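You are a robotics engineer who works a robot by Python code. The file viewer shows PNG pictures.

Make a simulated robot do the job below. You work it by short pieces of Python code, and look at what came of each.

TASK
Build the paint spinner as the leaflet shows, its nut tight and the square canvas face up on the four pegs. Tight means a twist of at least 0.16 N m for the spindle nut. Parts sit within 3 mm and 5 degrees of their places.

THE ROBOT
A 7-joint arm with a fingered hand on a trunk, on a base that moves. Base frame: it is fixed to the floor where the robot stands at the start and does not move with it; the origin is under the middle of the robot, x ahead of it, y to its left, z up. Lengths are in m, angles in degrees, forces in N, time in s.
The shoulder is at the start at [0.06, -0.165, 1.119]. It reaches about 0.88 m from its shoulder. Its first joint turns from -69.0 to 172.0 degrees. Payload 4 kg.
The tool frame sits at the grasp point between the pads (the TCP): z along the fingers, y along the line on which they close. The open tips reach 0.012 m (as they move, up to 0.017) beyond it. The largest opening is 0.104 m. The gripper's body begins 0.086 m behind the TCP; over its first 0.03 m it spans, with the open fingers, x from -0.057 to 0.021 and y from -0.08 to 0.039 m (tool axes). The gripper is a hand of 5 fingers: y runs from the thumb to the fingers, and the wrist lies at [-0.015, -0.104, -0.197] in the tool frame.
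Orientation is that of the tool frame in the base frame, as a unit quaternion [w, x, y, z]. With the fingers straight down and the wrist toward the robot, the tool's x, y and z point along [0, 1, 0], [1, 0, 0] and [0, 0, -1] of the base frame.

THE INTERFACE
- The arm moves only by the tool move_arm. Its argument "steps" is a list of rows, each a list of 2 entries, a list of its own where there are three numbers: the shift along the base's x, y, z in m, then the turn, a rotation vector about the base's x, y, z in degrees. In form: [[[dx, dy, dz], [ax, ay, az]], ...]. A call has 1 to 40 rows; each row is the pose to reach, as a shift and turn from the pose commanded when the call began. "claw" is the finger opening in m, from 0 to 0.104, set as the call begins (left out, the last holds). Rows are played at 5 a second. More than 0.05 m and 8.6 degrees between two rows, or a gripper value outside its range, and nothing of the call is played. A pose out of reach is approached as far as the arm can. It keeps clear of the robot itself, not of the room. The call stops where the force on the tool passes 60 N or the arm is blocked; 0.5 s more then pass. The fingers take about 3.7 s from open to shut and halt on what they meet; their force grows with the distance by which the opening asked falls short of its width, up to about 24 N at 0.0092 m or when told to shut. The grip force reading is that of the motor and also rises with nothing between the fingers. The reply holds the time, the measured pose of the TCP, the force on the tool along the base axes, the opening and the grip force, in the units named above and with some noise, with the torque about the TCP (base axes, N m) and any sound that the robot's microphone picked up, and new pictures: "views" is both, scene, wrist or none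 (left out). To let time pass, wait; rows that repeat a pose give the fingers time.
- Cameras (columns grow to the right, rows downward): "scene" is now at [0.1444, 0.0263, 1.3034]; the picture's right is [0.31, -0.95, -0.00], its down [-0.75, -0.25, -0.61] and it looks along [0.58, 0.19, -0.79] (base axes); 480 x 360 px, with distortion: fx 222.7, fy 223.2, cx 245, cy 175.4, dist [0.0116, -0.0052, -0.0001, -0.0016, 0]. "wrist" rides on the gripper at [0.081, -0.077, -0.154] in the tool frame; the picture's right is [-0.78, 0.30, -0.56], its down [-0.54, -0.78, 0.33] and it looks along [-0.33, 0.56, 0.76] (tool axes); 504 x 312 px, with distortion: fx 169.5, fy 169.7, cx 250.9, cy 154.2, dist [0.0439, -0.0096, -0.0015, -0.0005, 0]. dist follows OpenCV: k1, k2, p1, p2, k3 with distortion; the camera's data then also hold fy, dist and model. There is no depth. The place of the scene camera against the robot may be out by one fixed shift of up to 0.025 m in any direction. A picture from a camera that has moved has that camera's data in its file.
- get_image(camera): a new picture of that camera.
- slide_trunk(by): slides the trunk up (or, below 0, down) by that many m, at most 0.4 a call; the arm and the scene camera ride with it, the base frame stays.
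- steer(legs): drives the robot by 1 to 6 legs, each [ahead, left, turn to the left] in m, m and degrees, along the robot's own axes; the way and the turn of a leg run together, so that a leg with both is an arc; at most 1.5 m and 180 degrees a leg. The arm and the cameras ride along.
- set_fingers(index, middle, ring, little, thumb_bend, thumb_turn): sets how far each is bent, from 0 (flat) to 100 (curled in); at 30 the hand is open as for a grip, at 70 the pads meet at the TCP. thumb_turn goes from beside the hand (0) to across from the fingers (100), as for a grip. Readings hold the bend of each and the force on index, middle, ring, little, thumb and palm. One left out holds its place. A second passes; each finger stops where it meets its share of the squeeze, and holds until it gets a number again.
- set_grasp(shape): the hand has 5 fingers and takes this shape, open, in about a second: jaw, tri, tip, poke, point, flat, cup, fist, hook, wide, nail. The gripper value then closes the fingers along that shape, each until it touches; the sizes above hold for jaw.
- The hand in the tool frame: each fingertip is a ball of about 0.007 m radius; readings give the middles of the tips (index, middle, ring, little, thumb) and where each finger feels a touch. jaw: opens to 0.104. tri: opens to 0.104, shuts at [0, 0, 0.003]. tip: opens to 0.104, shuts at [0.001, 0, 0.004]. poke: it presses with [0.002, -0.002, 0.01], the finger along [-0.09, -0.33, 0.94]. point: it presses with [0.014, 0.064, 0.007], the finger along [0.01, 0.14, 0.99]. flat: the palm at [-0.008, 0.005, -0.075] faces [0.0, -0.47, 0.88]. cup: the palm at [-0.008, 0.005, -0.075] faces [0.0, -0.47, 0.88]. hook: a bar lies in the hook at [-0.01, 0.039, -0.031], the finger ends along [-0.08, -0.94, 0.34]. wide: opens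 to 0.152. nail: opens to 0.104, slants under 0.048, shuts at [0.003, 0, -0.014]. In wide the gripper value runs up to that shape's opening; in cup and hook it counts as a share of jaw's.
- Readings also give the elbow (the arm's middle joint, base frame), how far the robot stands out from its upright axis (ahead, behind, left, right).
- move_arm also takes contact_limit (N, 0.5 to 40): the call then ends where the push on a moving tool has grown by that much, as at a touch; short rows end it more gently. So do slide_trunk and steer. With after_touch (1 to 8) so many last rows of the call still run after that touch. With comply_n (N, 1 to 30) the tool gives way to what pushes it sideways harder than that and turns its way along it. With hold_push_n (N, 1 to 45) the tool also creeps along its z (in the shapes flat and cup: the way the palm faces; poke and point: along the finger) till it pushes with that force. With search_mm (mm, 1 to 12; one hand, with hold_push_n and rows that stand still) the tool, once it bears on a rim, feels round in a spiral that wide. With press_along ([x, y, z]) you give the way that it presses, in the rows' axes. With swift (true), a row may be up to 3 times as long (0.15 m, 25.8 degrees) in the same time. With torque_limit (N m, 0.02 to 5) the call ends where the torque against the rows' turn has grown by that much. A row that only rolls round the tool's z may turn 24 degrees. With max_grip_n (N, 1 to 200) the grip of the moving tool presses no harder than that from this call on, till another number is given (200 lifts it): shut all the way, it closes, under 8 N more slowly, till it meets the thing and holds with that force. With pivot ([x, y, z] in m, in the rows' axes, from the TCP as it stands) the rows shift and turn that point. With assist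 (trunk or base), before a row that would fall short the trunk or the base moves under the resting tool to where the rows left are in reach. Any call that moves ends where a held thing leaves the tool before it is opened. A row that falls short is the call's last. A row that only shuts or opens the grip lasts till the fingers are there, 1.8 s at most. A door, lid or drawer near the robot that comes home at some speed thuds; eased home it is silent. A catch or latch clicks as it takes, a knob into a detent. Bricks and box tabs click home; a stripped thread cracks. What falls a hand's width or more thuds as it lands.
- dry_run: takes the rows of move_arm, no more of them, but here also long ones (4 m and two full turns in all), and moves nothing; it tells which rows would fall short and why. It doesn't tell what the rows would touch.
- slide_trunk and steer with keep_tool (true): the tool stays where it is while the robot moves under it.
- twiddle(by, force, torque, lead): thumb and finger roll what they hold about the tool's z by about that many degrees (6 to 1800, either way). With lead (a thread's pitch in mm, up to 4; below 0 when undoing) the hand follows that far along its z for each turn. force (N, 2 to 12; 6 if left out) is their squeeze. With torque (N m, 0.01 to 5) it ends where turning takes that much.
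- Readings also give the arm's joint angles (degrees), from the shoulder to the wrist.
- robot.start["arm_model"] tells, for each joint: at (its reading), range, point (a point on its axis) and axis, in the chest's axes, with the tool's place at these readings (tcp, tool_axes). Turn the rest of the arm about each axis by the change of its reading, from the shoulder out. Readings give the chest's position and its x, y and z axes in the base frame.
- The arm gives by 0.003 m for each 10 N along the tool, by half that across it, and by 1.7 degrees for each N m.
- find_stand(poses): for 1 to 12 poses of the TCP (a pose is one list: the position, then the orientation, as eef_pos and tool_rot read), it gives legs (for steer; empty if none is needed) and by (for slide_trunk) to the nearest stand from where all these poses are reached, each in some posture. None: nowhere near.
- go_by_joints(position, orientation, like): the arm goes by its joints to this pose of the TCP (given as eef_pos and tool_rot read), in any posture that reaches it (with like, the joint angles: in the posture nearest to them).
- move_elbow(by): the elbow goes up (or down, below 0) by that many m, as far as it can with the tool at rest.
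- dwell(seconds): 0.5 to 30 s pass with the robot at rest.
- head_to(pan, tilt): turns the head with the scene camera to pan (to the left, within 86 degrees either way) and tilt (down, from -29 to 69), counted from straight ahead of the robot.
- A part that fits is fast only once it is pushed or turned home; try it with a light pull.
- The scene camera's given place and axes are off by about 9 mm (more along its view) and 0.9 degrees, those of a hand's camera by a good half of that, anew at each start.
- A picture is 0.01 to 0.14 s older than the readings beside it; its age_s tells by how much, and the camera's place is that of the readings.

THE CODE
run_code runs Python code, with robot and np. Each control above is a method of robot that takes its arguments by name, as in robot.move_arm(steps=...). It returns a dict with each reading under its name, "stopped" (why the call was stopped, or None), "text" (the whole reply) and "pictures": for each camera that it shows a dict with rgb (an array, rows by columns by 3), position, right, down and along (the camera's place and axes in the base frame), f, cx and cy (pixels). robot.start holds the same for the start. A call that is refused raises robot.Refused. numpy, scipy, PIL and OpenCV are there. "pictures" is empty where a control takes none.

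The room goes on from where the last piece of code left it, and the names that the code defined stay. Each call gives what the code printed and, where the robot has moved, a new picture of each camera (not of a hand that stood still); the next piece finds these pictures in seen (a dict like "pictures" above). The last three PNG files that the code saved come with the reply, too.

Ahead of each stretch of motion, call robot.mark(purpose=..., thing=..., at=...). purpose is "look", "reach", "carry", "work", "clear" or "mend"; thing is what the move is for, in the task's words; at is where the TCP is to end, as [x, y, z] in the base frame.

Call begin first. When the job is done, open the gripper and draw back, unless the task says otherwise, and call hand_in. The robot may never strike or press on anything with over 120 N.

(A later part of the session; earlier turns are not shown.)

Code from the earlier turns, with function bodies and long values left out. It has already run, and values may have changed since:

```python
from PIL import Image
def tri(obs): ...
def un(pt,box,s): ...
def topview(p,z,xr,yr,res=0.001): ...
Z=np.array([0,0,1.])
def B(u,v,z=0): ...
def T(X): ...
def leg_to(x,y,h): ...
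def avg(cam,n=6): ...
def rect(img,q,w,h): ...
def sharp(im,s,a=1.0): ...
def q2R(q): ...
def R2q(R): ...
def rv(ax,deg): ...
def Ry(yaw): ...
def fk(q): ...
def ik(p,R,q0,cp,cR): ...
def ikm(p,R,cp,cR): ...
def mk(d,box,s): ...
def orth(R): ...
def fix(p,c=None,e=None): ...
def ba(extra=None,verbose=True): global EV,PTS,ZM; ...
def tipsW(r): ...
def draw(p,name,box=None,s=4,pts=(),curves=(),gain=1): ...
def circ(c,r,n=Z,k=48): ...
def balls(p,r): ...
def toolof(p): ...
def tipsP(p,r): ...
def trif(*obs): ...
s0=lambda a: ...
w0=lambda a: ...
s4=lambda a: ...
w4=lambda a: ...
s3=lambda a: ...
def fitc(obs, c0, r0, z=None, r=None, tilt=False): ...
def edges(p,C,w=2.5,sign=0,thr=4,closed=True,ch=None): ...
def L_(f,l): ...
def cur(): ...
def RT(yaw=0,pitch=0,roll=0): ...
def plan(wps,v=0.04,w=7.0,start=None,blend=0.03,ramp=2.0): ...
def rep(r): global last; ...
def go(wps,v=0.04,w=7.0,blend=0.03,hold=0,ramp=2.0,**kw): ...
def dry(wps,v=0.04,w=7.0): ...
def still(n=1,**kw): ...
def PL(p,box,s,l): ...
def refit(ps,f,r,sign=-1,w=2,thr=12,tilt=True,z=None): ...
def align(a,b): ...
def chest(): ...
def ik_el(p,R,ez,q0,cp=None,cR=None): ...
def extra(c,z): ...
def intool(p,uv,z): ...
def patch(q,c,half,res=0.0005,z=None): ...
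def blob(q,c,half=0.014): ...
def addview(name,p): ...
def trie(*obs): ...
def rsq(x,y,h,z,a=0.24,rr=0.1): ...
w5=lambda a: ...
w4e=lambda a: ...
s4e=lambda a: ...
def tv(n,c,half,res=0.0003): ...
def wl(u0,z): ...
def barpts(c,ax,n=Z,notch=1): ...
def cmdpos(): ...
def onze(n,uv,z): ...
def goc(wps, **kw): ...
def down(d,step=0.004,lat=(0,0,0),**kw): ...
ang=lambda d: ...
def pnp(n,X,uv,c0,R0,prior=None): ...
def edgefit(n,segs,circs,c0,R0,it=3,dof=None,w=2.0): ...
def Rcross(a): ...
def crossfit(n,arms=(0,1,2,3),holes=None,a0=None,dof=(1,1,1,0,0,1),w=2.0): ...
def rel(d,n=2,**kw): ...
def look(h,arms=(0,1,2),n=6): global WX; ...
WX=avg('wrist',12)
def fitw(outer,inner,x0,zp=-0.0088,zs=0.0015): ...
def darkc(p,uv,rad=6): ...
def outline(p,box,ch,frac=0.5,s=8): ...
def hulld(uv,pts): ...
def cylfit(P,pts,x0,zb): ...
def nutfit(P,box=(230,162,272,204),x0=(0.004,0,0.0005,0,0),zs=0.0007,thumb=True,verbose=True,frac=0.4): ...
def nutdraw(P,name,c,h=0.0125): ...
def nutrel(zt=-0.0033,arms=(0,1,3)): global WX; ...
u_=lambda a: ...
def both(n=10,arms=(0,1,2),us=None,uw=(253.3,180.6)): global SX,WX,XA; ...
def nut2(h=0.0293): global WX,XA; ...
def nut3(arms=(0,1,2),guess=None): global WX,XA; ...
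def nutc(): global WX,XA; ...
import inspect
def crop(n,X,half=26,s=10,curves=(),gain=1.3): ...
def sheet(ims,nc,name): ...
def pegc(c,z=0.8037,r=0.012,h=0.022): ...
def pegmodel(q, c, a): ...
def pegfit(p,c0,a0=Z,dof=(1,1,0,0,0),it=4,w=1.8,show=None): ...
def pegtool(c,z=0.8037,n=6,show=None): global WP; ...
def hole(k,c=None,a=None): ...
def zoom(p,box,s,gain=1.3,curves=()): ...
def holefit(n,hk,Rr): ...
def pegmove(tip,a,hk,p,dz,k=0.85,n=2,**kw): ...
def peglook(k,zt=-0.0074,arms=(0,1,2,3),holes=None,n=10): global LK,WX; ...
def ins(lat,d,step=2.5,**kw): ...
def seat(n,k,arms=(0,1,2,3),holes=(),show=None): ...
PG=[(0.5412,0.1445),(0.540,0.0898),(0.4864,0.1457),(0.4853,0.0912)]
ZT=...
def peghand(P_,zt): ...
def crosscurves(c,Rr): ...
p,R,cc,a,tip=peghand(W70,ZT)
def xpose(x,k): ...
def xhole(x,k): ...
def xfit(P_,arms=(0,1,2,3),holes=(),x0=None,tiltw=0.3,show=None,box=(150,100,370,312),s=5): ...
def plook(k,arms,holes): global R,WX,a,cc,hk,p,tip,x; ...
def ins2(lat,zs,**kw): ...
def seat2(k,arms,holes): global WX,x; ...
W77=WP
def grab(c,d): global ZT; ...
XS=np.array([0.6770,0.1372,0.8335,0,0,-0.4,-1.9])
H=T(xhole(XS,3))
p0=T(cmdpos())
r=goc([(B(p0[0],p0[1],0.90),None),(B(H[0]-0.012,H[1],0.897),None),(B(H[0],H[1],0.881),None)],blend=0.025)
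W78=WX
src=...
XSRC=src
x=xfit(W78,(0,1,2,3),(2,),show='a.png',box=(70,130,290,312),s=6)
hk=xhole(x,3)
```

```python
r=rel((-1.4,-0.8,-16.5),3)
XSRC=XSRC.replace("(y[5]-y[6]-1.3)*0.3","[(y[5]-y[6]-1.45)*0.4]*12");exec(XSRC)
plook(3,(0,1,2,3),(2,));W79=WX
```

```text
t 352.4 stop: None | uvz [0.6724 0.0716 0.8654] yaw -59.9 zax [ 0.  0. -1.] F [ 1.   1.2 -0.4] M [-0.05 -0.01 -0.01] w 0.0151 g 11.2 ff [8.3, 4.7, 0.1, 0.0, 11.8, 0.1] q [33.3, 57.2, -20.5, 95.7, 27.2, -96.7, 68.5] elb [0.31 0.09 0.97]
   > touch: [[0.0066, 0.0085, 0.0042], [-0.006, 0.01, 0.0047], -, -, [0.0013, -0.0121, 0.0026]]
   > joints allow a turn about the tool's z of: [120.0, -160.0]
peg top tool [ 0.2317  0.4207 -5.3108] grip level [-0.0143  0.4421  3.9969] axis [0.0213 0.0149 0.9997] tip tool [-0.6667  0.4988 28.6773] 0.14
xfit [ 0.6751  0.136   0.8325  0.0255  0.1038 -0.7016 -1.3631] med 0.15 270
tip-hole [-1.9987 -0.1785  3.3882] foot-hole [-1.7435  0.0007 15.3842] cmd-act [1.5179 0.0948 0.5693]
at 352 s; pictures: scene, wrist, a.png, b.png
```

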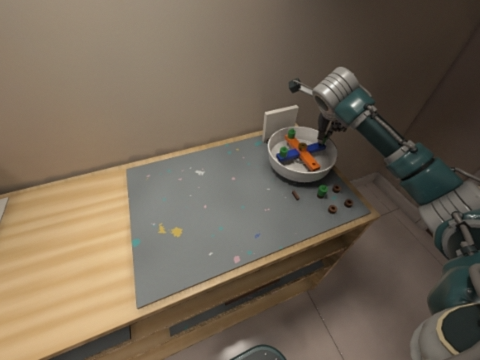

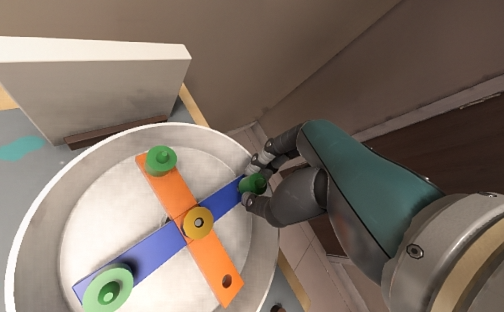

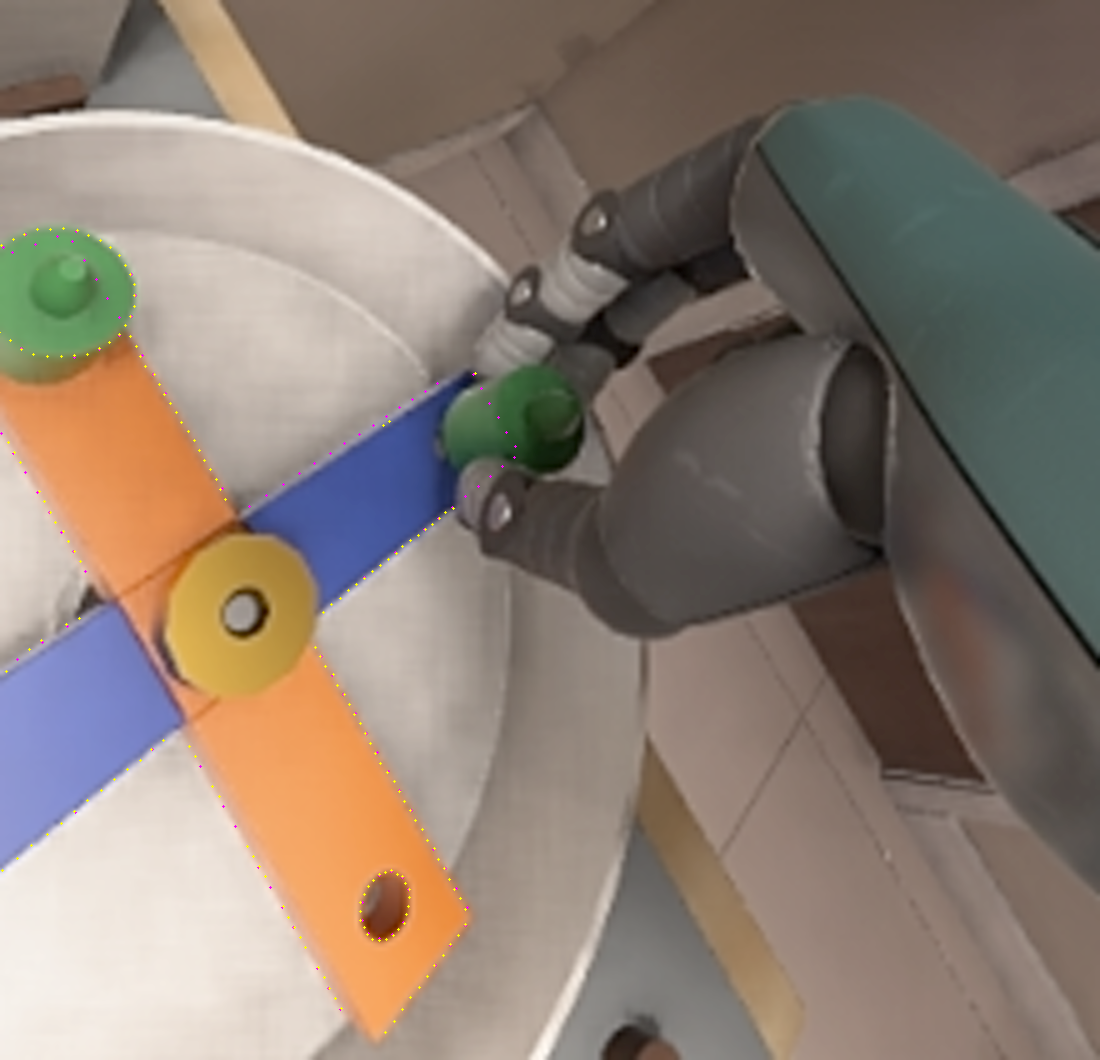

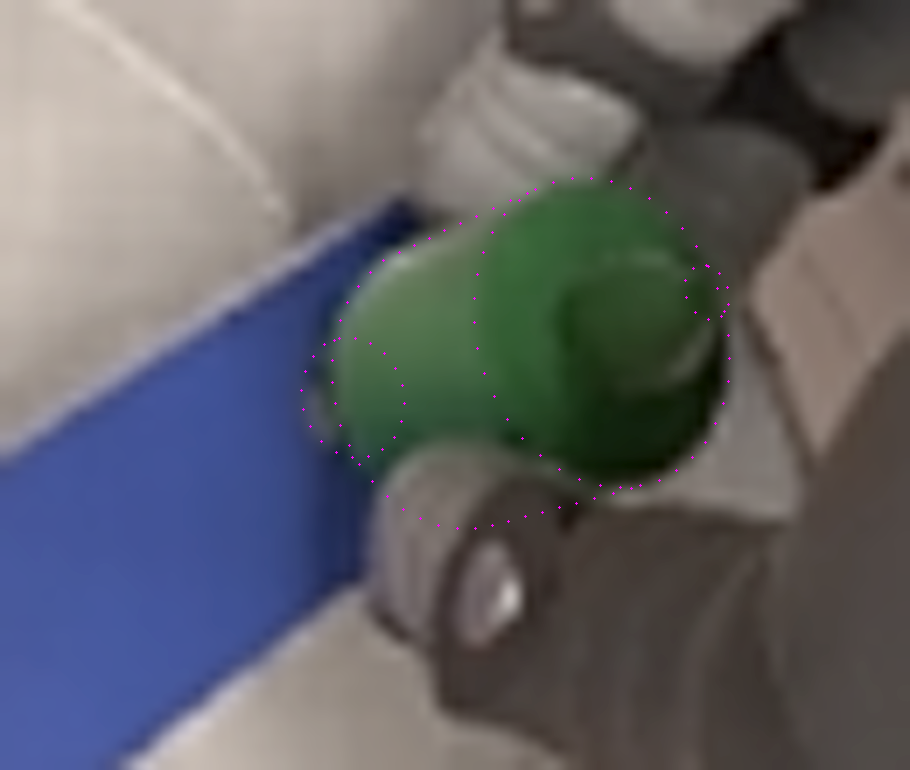

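```python
robot.mark(purpose='work',thing='third peg',at=(xhole(XS,3)+Z*0.016).tolist())
r=ins2((0.9,0.1),(0.8,2.5,5,8,11,14,17,19),contact_limit=3)
plook(3,(0,1,2,3),(2,));W80=WX
```

```text
t 354.7 stop: stopped in row 8: the force on the tool changed by as much as was asked; the commanded pose now lies on the row's line, as far along as the tool got | uvz [0.6759 0.0713 0.8493] yaw -59.9 zax [-0.001  0.002 -1.   ] F [-0.1  1.1  1.7] M [ 0.03  0.01 -0.01] w 0.0145 g 13.5 ff [8.2, 6.3, 0.1, 0.0, 13.7, 0.0] q [32.1, 56.5, -20.7, 94.4, 26.3, -94.6, 68.8] elb [0.31 0.09 0.97]
   > touch: [[0.007, 0.0094, 0.0034], [-0.0066, 0.0101, 0.0037], -, -, [-0.0008, -0.0119, 0.0024]]
   > joints allow a turn about the tool's z of: [120.0, -160.0]
   > stopped in row 8: the force on the tool changed by as much as was asked; the commanded pose now lies on the row's line, as far along as the tool got
peg top tool [-0.5985  1.2133 -5.3134] grip level [-0.6451  1.0404  3.9957] axis [ 0.0136 -0.0155  0.9998] tip tool [-0.7688  0.582  28.6803] 0.14
xfit [ 0.6755  0.136   0.8333  3.0641  0.5341 -0.8133 -1.0506] med 0.17 259
tip-hole [  0.0634  -0.3219 -10.0343] foot-hole [ 0.2268 -0.5074  1.9631] cmd-act [-0.3331  0.4172  0.0928]
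at 355 s; pictures: scene, wrist, a.png, b.png
```

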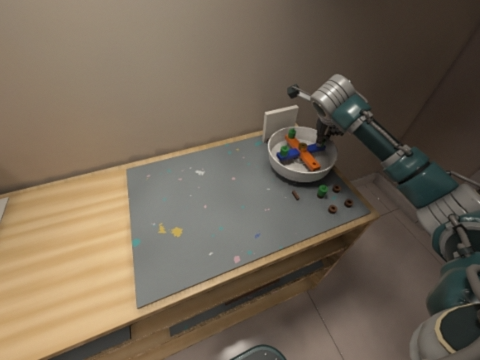

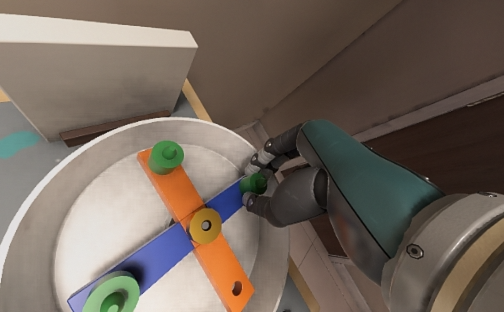

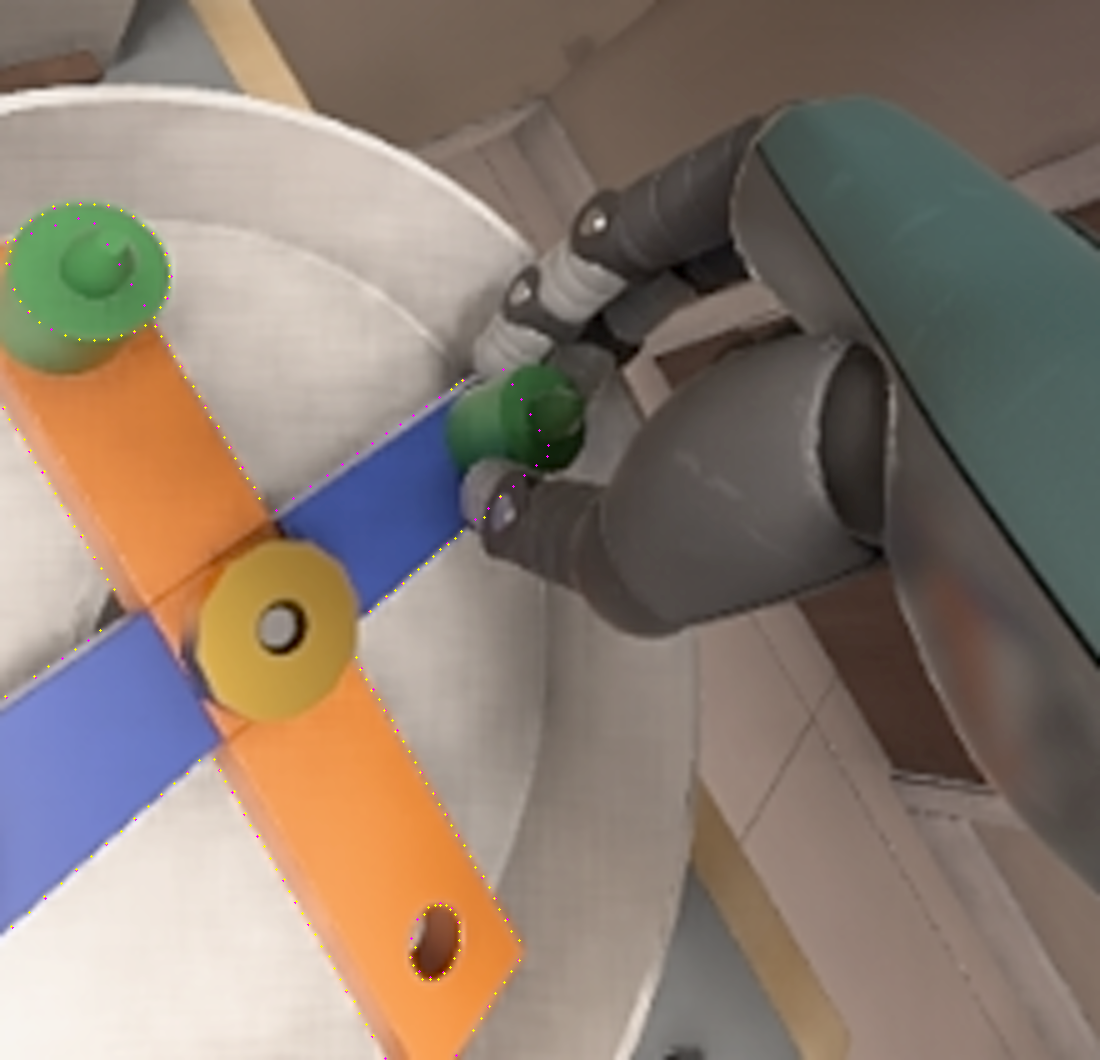

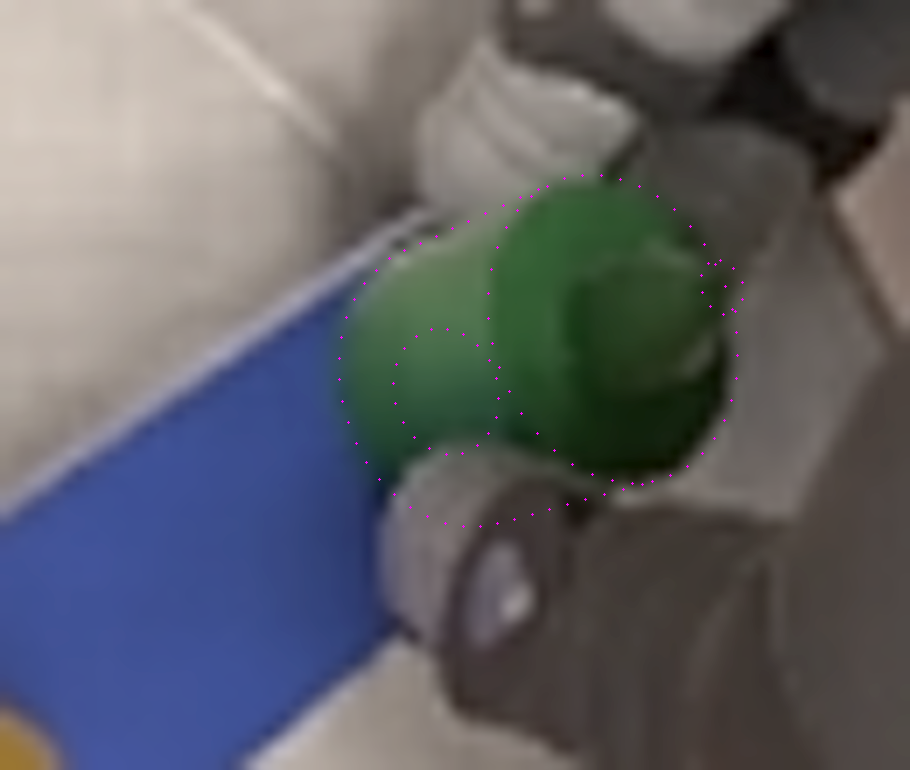

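```python
r=ins2((0,0),(2,3.5),contact_limit=6)
robot.mark(purpose='clear',thing='third peg',at=(xhole(XS,3)+Z*0.06).tolist())
r=still(1,claw=0.029);seat2(3,(0,1,2,3),(2,));W81=WX
```

```text
t 355.6 stop: None | uvz [0.6748 0.0701 0.8468] yaw -60.1 zax [ 0.001 -0.002 -1.   ] F [-1.6  0.2  5.8] M [ 0.06  0.04 -0.01] w 0.0145 g 16.1 ff [10.1, 8.1, 0.0, 0.0, 16.8, 0.1] q [32.0, 56.4, -20.8, 94.1, 26.1, -94.4, 68.9] elb [0.3  0.09 0.97]
   > touch: [[0.0061, 0.0102, 0.0042], [-0.0055, 0.0116, 0.0042], -, -, [-0.0002, -0.0118, 0.0034]]
   > joints allow a turn about the tool's z of: [120.0, -160.0]
t 358.4 stop: None | uvz [0.6759 0.0699 0.8487] yaw -59.9 zax [ 0.001 -0.002 -1.   ] F [-0.7  1.9  0.9] M [-0.05 -0.02 -0.01] w 0.0298 g 0.1 ff [0.0, 2.1, 0.0, 0.0, 0.1, 0.1] q [32.1, 56.5, -20.7, 94.3, 26.2, -94.5, 68.8] elb [0.3  0.09 0.97]
   > mean force: [0.1, 1.18, 0.99]
   > touch: [-, [-0.0116, 0.0311, 0.0041], -, -, -]
   > joints allow a turn about the tool's z of: [120.0, -160.0]
xfit [0.6762 0.135  0.8324 0.2349 0.3823 0.311  0.1838] med 0.18 248
shoulder over bar 23.676963016811104 0.3997609477510025
at 358 s; pictures: scene, wrist, b.png
```

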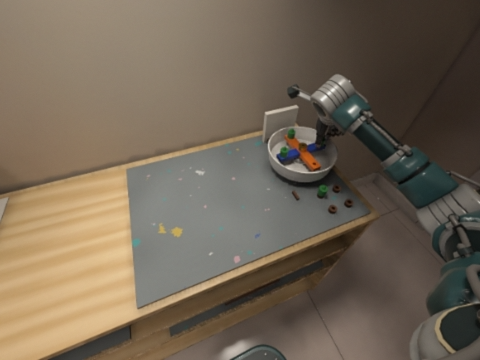

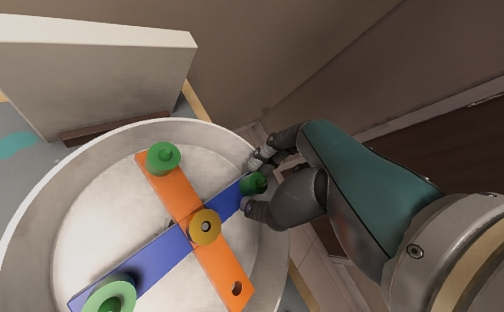

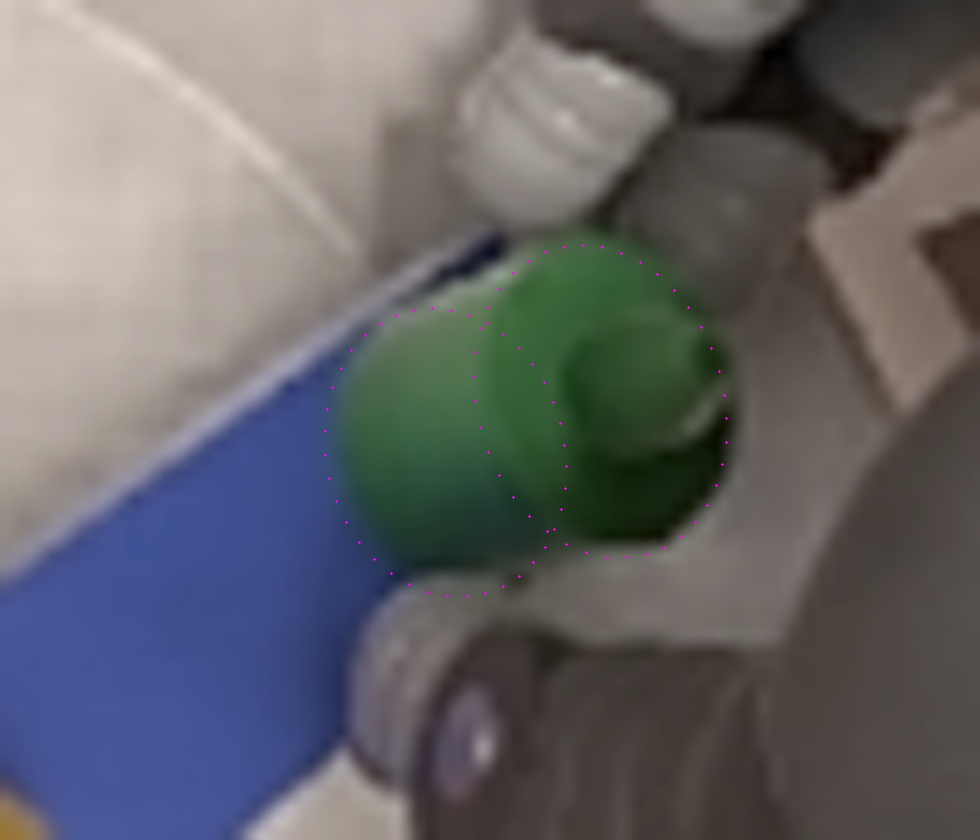

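```python
PG[0]=(0.5412,0.1443);c=PG[0];p0=T(cmdpos())
robot.mark(purpose='reach',thing='fourth peg',at=B(*c,0.799).tolist())
wps=[(B(p0[0],p0[1]+0.004,0.905),None),(B(c[0]-0.002,c[1],0.895),Ry(-88)),(B(*c,0.823),Ry(-88))];dry(wps)
r=goc(wps,claw=0.03,blend=0.025)
h=pegtool(c,show='a.png');W82=WP;print(T(cmdpos()))
PLACED=(0,1);x=xfit(W82,(0,1,2,3),(2,));hk=xhole(x,3)
draw(W82,'b.png',(0,0,400,290),3,gain=1.3,curves=[circ(hk,0.012,k=30),circ(hk+Z*0.022,0.012,k=30)])
```

```text
10 every row is in reach
fingertips at the last pose, as now bent (base frame): [[0.563, -0.03, 0.816], [0.546, -0.024, 0.817], [0.536, 0.005, 0.878], [0.525, 0.01, 0.884], [0.565, 0.016, 0.817]]
t 360.8 stop: None | uvz [0.5413 0.1443 0.8238] yaw -87.9 zax [ 0.003 -0.004 -1.   ] F [-0.8  0.8 -0.7] M [0.03 0.02 0.  ] w 0.0295 g 0.1 ff [0.1, 0.0, 0.0, 0.0, 0.0, 0.0] q [50.1, 74.3, -63.5, 119.6, 46.3, -108.7, 128.0] elb [0.28 0.04 1.06]
   > joints allow a turn about the tool's z of: [50.0, -90.0]
peg [0.5406 0.1435 0.8037] tool mm [ 0.6331  0.8204 20.3727] uv mm [  0.6816  -0.8324 -20.3706] 0.24 tcp [0.5399 0.1443 0.8241]
[0.5408 0.1441 0.8229]
xfit [ 0.6773  0.1351  0.8318 -0.3321  1.3063 -0.339  -2.1934] med 0.19 208
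at 361 s; pictures: scene, wrist, a.png, b.png
```

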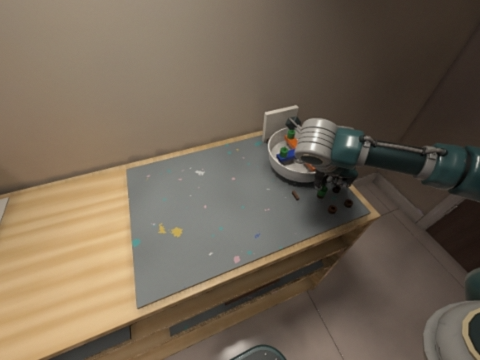

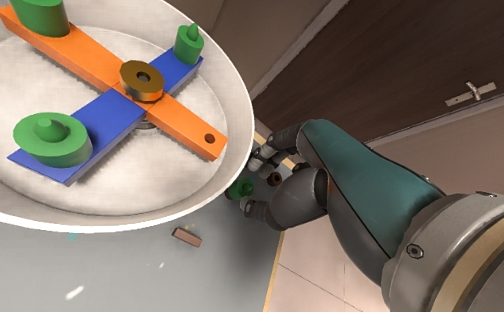

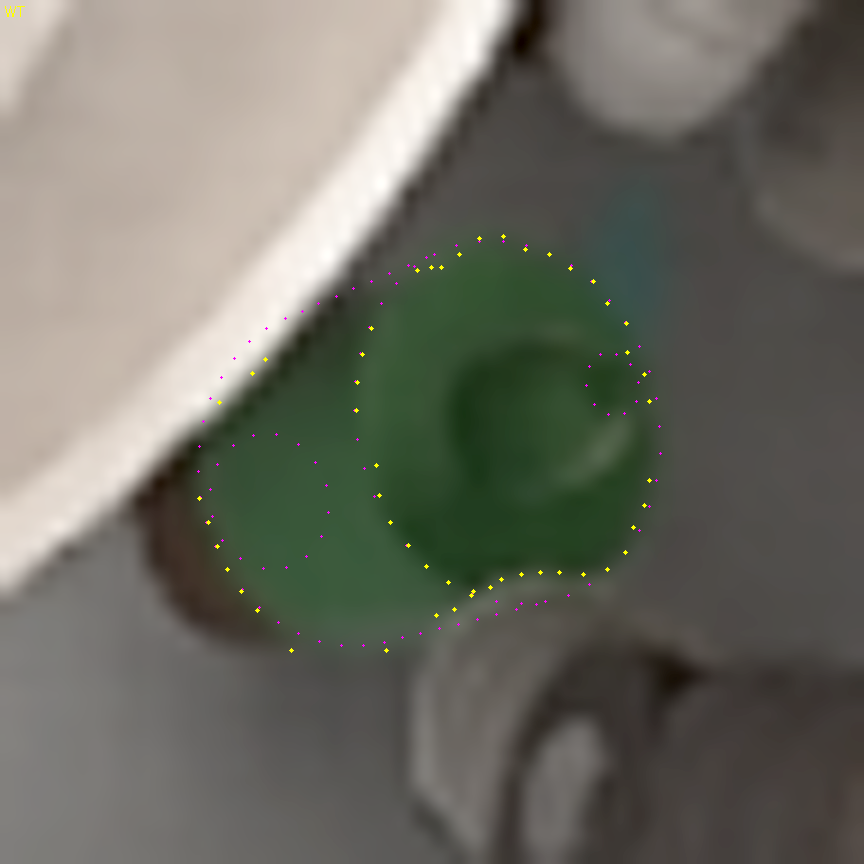

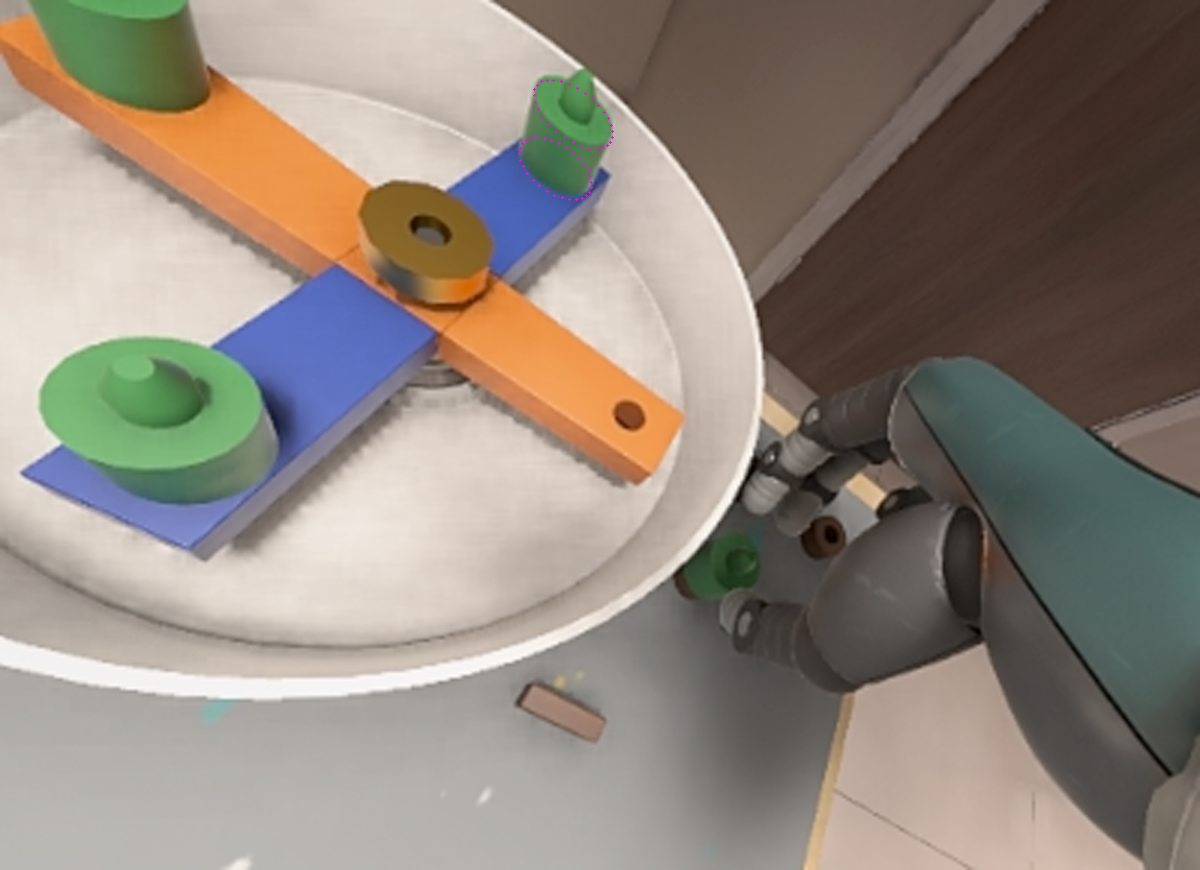

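```python
r=rel((0.4,-0.6,-24),4,contact_limit=4);z1=T(r['eef_pos'])[2]
if not r['stopped']:
    r=still(1,claw=0.0);z2=T(r['eef_pos'])[2];W83=avg('wrist',6);z3=T(toolof(W83)[0])[2];ZT=np.mean([z1,z2,z3])-0.8037;print(ZT,r['fingertips'])
    draw(W83,'a.png',(200,120,330,240),7,gain=1.3)
```

```text
t 362.2 stop: None | uvz [0.5421 0.1443 0.7984] yaw -87.9 zax [ 0.003 -0.004 -1.   ] F [ 0.9 -0.4  0.7] M [-0.01 -0.   -0.02] w 0.0295 g 0.2 ff [0.0, 0.1, 0.0, 0.0, 0.1, 0.0] q [47.6, 73.0, -64.8, 117.7, 43.9, -105.9, 129.1] elb [0.28 0.05 1.05]
   > joints allow a turn about the tool's z of: [50.0, -90.0]
t 363.7 stop: None | uvz [0.5419 0.1438 0.7987] yaw -87.9 zax [ 0.003 -0.004 -1.   ] F [-0.7 -0.3 -0.1] M [-0.01 -0.    0.03] w 0.0169 g 11.3 ff [5.1, 6.4, 0.0, 0.0, 10.7, 0.0] q [47.6, 73.1, -64.8, 117.7, 44.0, -105.9, 129.1] elb [0.28 0.05 1.05]
   > mean force: [0.08, -0.17, 0.17]
   > touch: [[0.0065, 0.0101, 0.0039], [-0.006, 0.0114, 0.0037], -, -, [-0.0002, -0.0123, 0.0031]]
   > joints allow a turn about the tool's z of: [50.0, -90.0]
-0.005054708128168439 [[0.0092, 0.0141, 0.0046], [-0.008, 0.015, 0.0042], [-0.0244, -0.0065, -0.0594], [-0.0367, -0.0078, -0.0658], [0.0001, -0.0174, 0.0037]]
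at 364 s; pictures: scene, wrist, a.png
```

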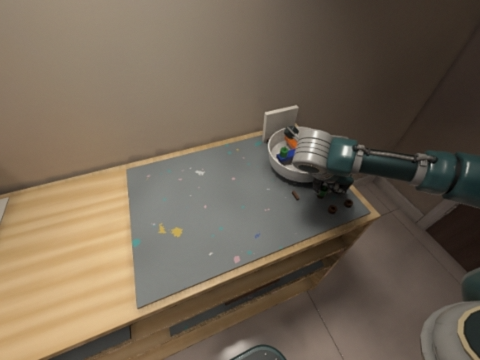

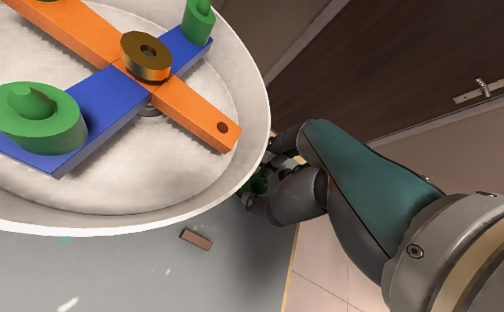

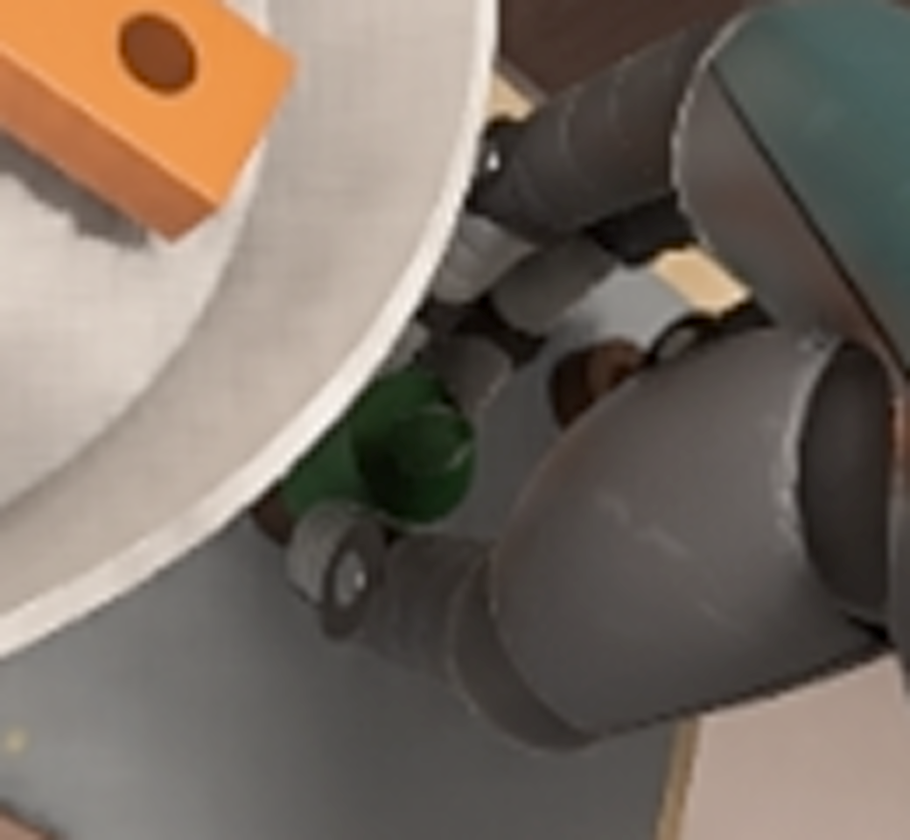

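```python
XS=np.array([0.6768,0.1360,0.8335,0,0,0.2,-1.0]);H=T(xhole(XS,2));p0=T(cmdpos());PLACED=(0,1,3)
robot.mark(purpose='carry',thing='fourth peg',at=(xhole(XS,2)+Z*0.017).tolist())
r=goc([(B(p0[0],p0[1],0.903),None),(B(H[0]-0.006,H[1],0.897),Ry(-78)),(B(H[0],H[1],0.872),Ry(-78))],blend=0.02)
plook(2,(0,1,2,3),());W84=WX
```

```text
t 365.6 stop: None | uvz [0.6097 0.1371 0.8699] yaw -77.9 zax [-0.005  0.005 -1.   ] F [-0.9  0.2 -1. ] M [-0.02 -0.01 -0.01] w 0.0156 g 10.8 ff [5.0, 6.4, 0.0, 0.1, 10.4, 0.0] q [60.6, 69.7, -63.6, 110.2, 46.0, -107.1, 110.0] elb [0.31 0.06 1.06]
   > touch: [[0.0055, 0.0106, 0.0036], [-0.0056, 0.0105, 0.004], -, -, [-0.0005, -0.0125, 0.0033]]
   > joints allow a turn about the tool's z of: [70.0, -260.0]
peg top tool [-1.2594  1.2863 -5.0582] grip level [-1.3222  0.9938  3.9916] axis [ 0.0193 -0.0362  0.9992] tip tool [-1.4953  0.1877 28.9232] 0.21
xfit [ 0.6751  0.1355  0.8328  0.2099 -0.1314  0.5036  0.0479] med 0.19 319
tip-hole [-1.4082  1.729   8.6891] foot-hole [-1.1763  1.2948 20.679 ] cmd-act [ 1.5369 -1.1331  2.0042]
at 366 s; pictures: scene, wrist, a.png, b.png
```

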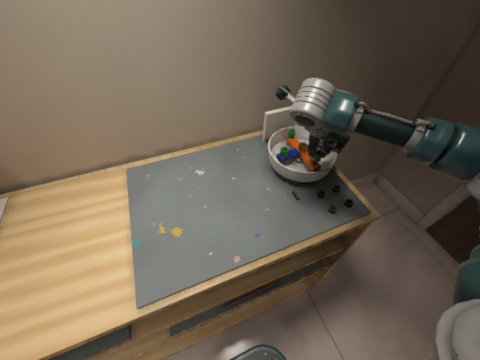

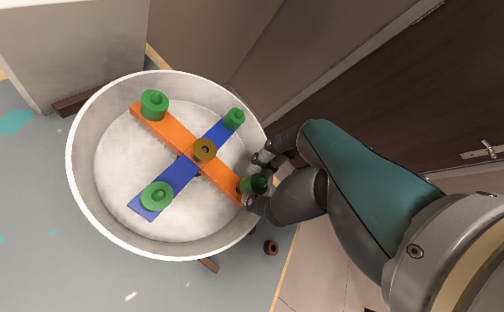

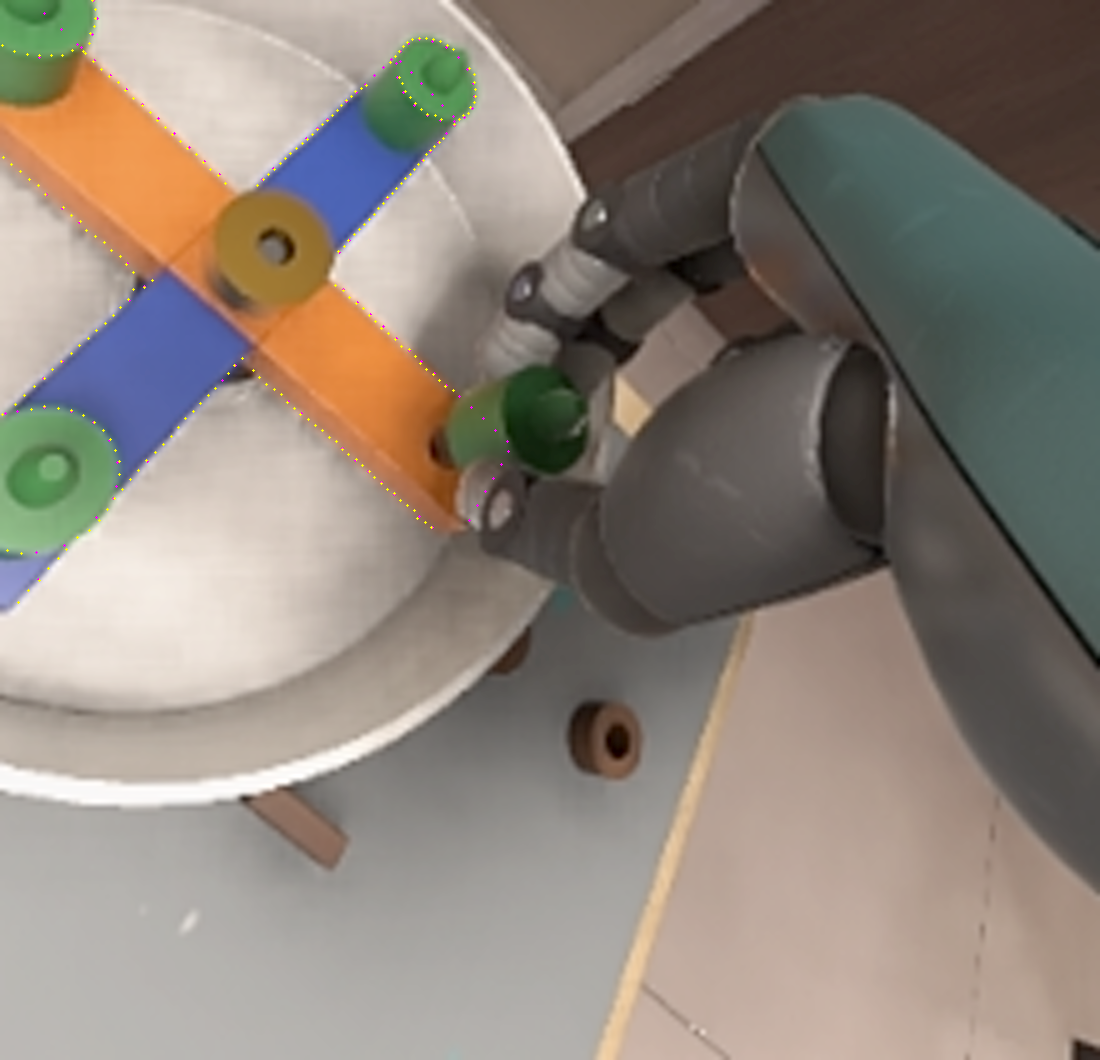

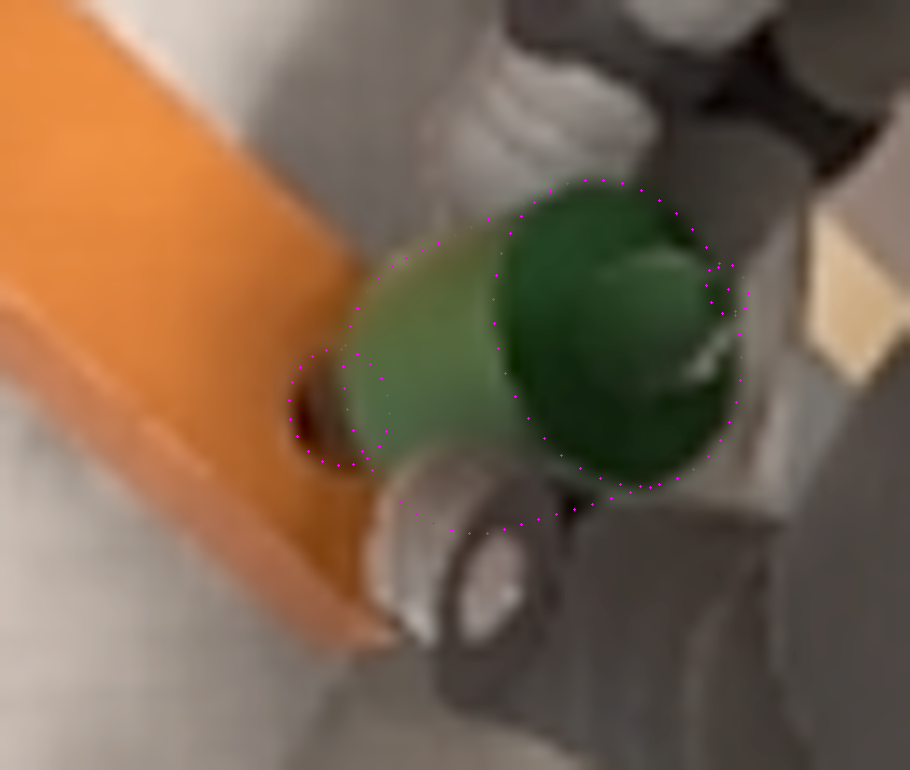

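```python
r=ins2((0.8,-1.1),(2,4.5,7),contact_limit=3)
plook(2,(0,1,2,3),());W85=WX
```

```text
t 366.5 stop: None | uvz [0.6103 0.1362 0.8649] yaw -77.9 zax [-0.003  0.005 -1.   ] F [0.2 0.9 0.4] M [ 0.01  0.01 -0.02] w 0.0155 g 11.2 ff [5.1, 6.3, 0.0, 0.1, 10.6, 0.0] q [60.0, 69.5, -63.8, 109.8, 45.5, -106.4, 110.2] elb [0.31 0.06 1.06]
   > touch: [[0.0057, 0.0105, 0.004], [-0.0061, 0.0106, 0.004], -, -, [0.0, -0.0116, 0.0029]]
   > joints allow a turn about the tool's z of: [70.0, -260.0]
peg top tool [-0.9952  1.022  -5.0566] grip level [-1.1494  0.3024  3.9681] axis [ 0.0373 -0.0784  0.9962] tip tool [-1.5742 -1.6798 28.8309] 0.15
xfit [ 0.6763  0.1362  0.8328  0.131  -0.0503  0.4561  0.0706] med 0.11 318
tip-hole [-0.7495  2.424   3.4824] foot-hole [-0.3024  1.4833 15.4371] cmd-act [ 0.1242 -2.3295  0.1652]
at 366 s; pictures: scene, wrist, a.png, b.png
```

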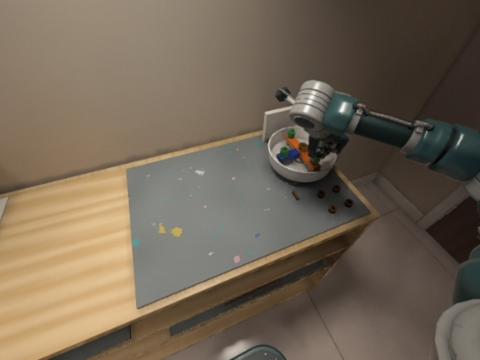

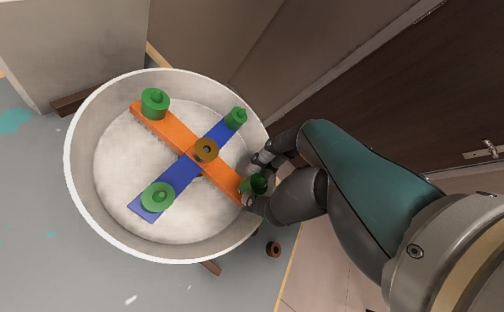

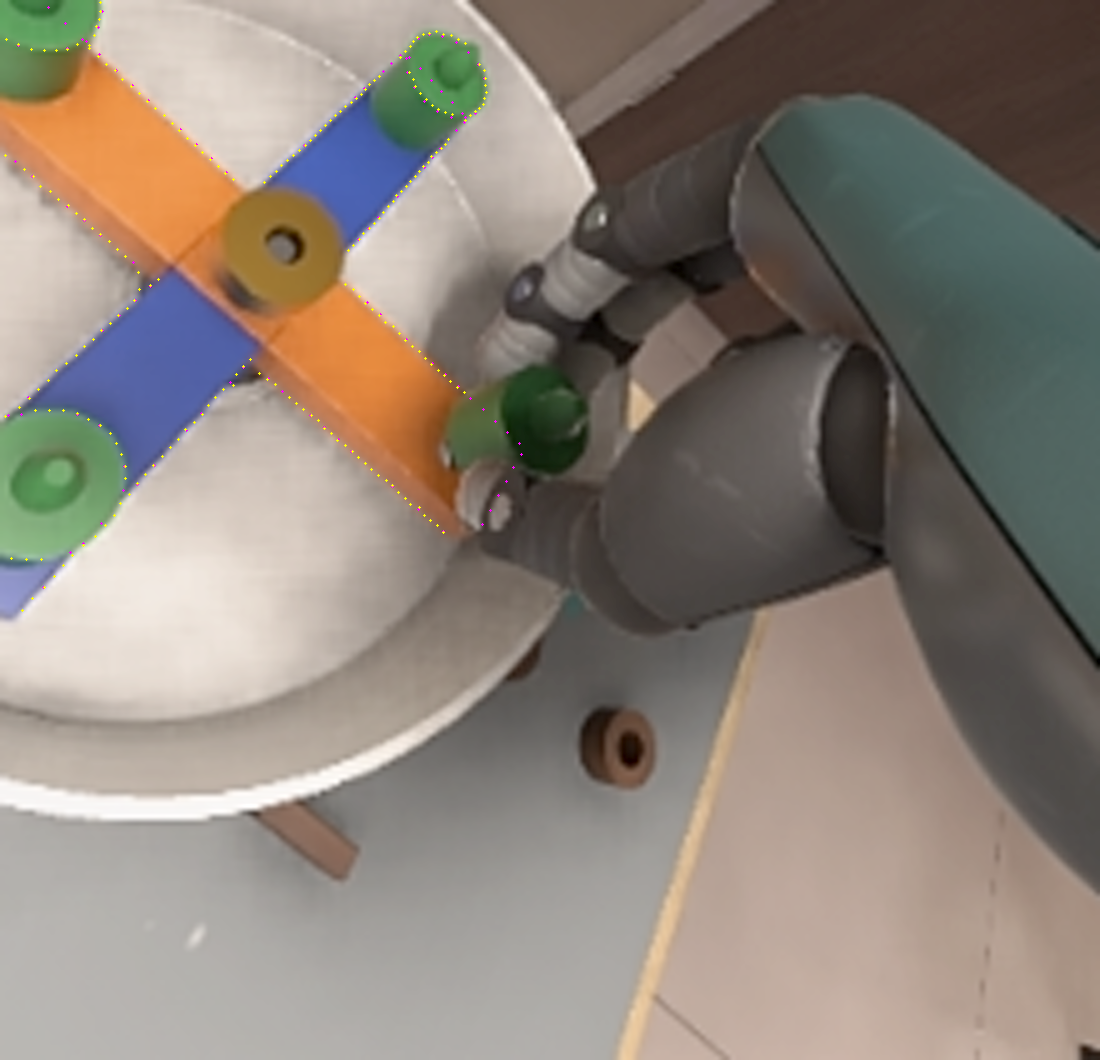

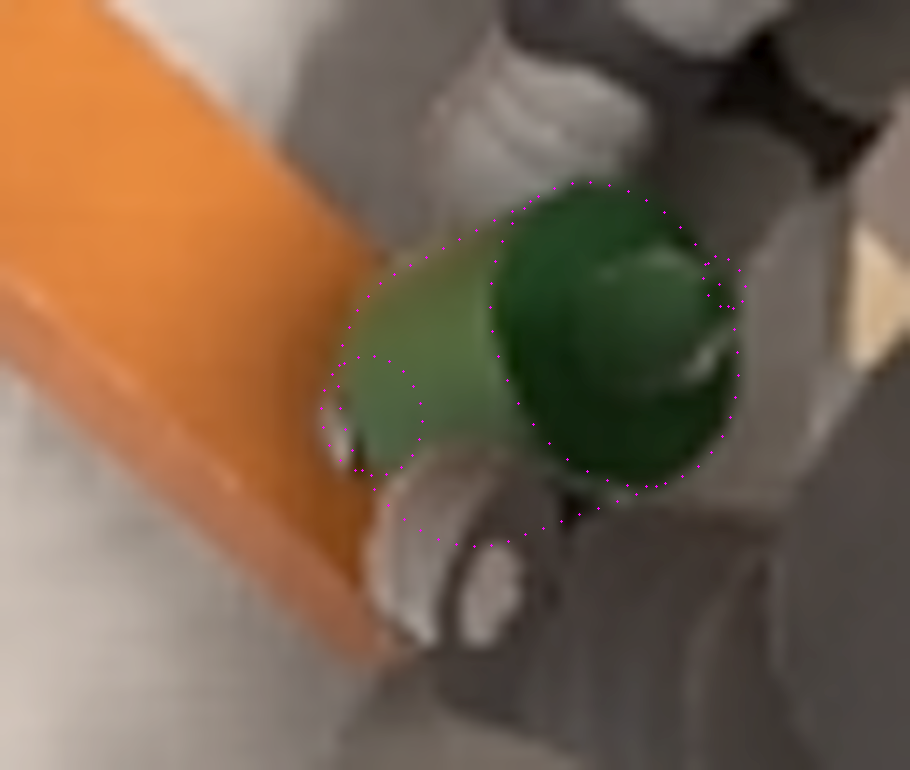

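```python
robot.mark(purpose='work',thing='fourth peg',at=(xhole(XS,2)+Z*0.016).tolist())
r=ins2((0.1,-0.3),(2.5,5,8,11,14,17,19.5),contact_limit=3.5)
plook(2,(0,1,2,3),());W86=WX
```

```text
t 368.6 stop: stopped in row 7: the force on the tool changed by as much as was asked; the commanded pose now lies on the row's line, as far along as the tool got | uvz [0.6111 0.1357 0.8498] yaw -78.0 zax [-0.003  0.005 -1.   ] F [ 0.  -0.4  2. ] M [-0.02  0.03  0.01] w 0.0151 g 13.8 ff [5.8, 7.4, 0.0, 0.0, 12.3, 0.0] q [58.2, 69.3, -64.4, 109.3, 44.4, -104.6, 111.2] elb [0.31 0.06 1.06]
   > touch: [[0.0074, 0.0089, 0.0043], [-0.0055, 0.011, 0.0041], -, -, [0.0006, -0.0122, 0.003]]
   > joints allow a turn about the tool's z of: [70.0, -260.0]
   > stopped in row 7: the force on the tool changed by as much as was asked; the commanded pose now lies on the row's line, as far along as the tool got
peg top tool [-1.6079  1.2255 -5.0543] grip level [-1.3095  1.2794  3.9953] axis [-0.0297 -0.004   0.9996] tip tool [-0.4875  1.4278 28.9266] 0.19
xfit [ 0.6771  0.1362  0.834   0.1011 -0.8504  0.7798  0.8528] med 0.19 315
tip-hole [  0.3943  -1.2015 -12.8767] foot-hole [ 0.0384 -1.2499 -0.8821] cmd-act [ 0.0333 -1.1114 -0.9611]
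at 369 s; pictures: scene, wrist, a.png, b.png
```

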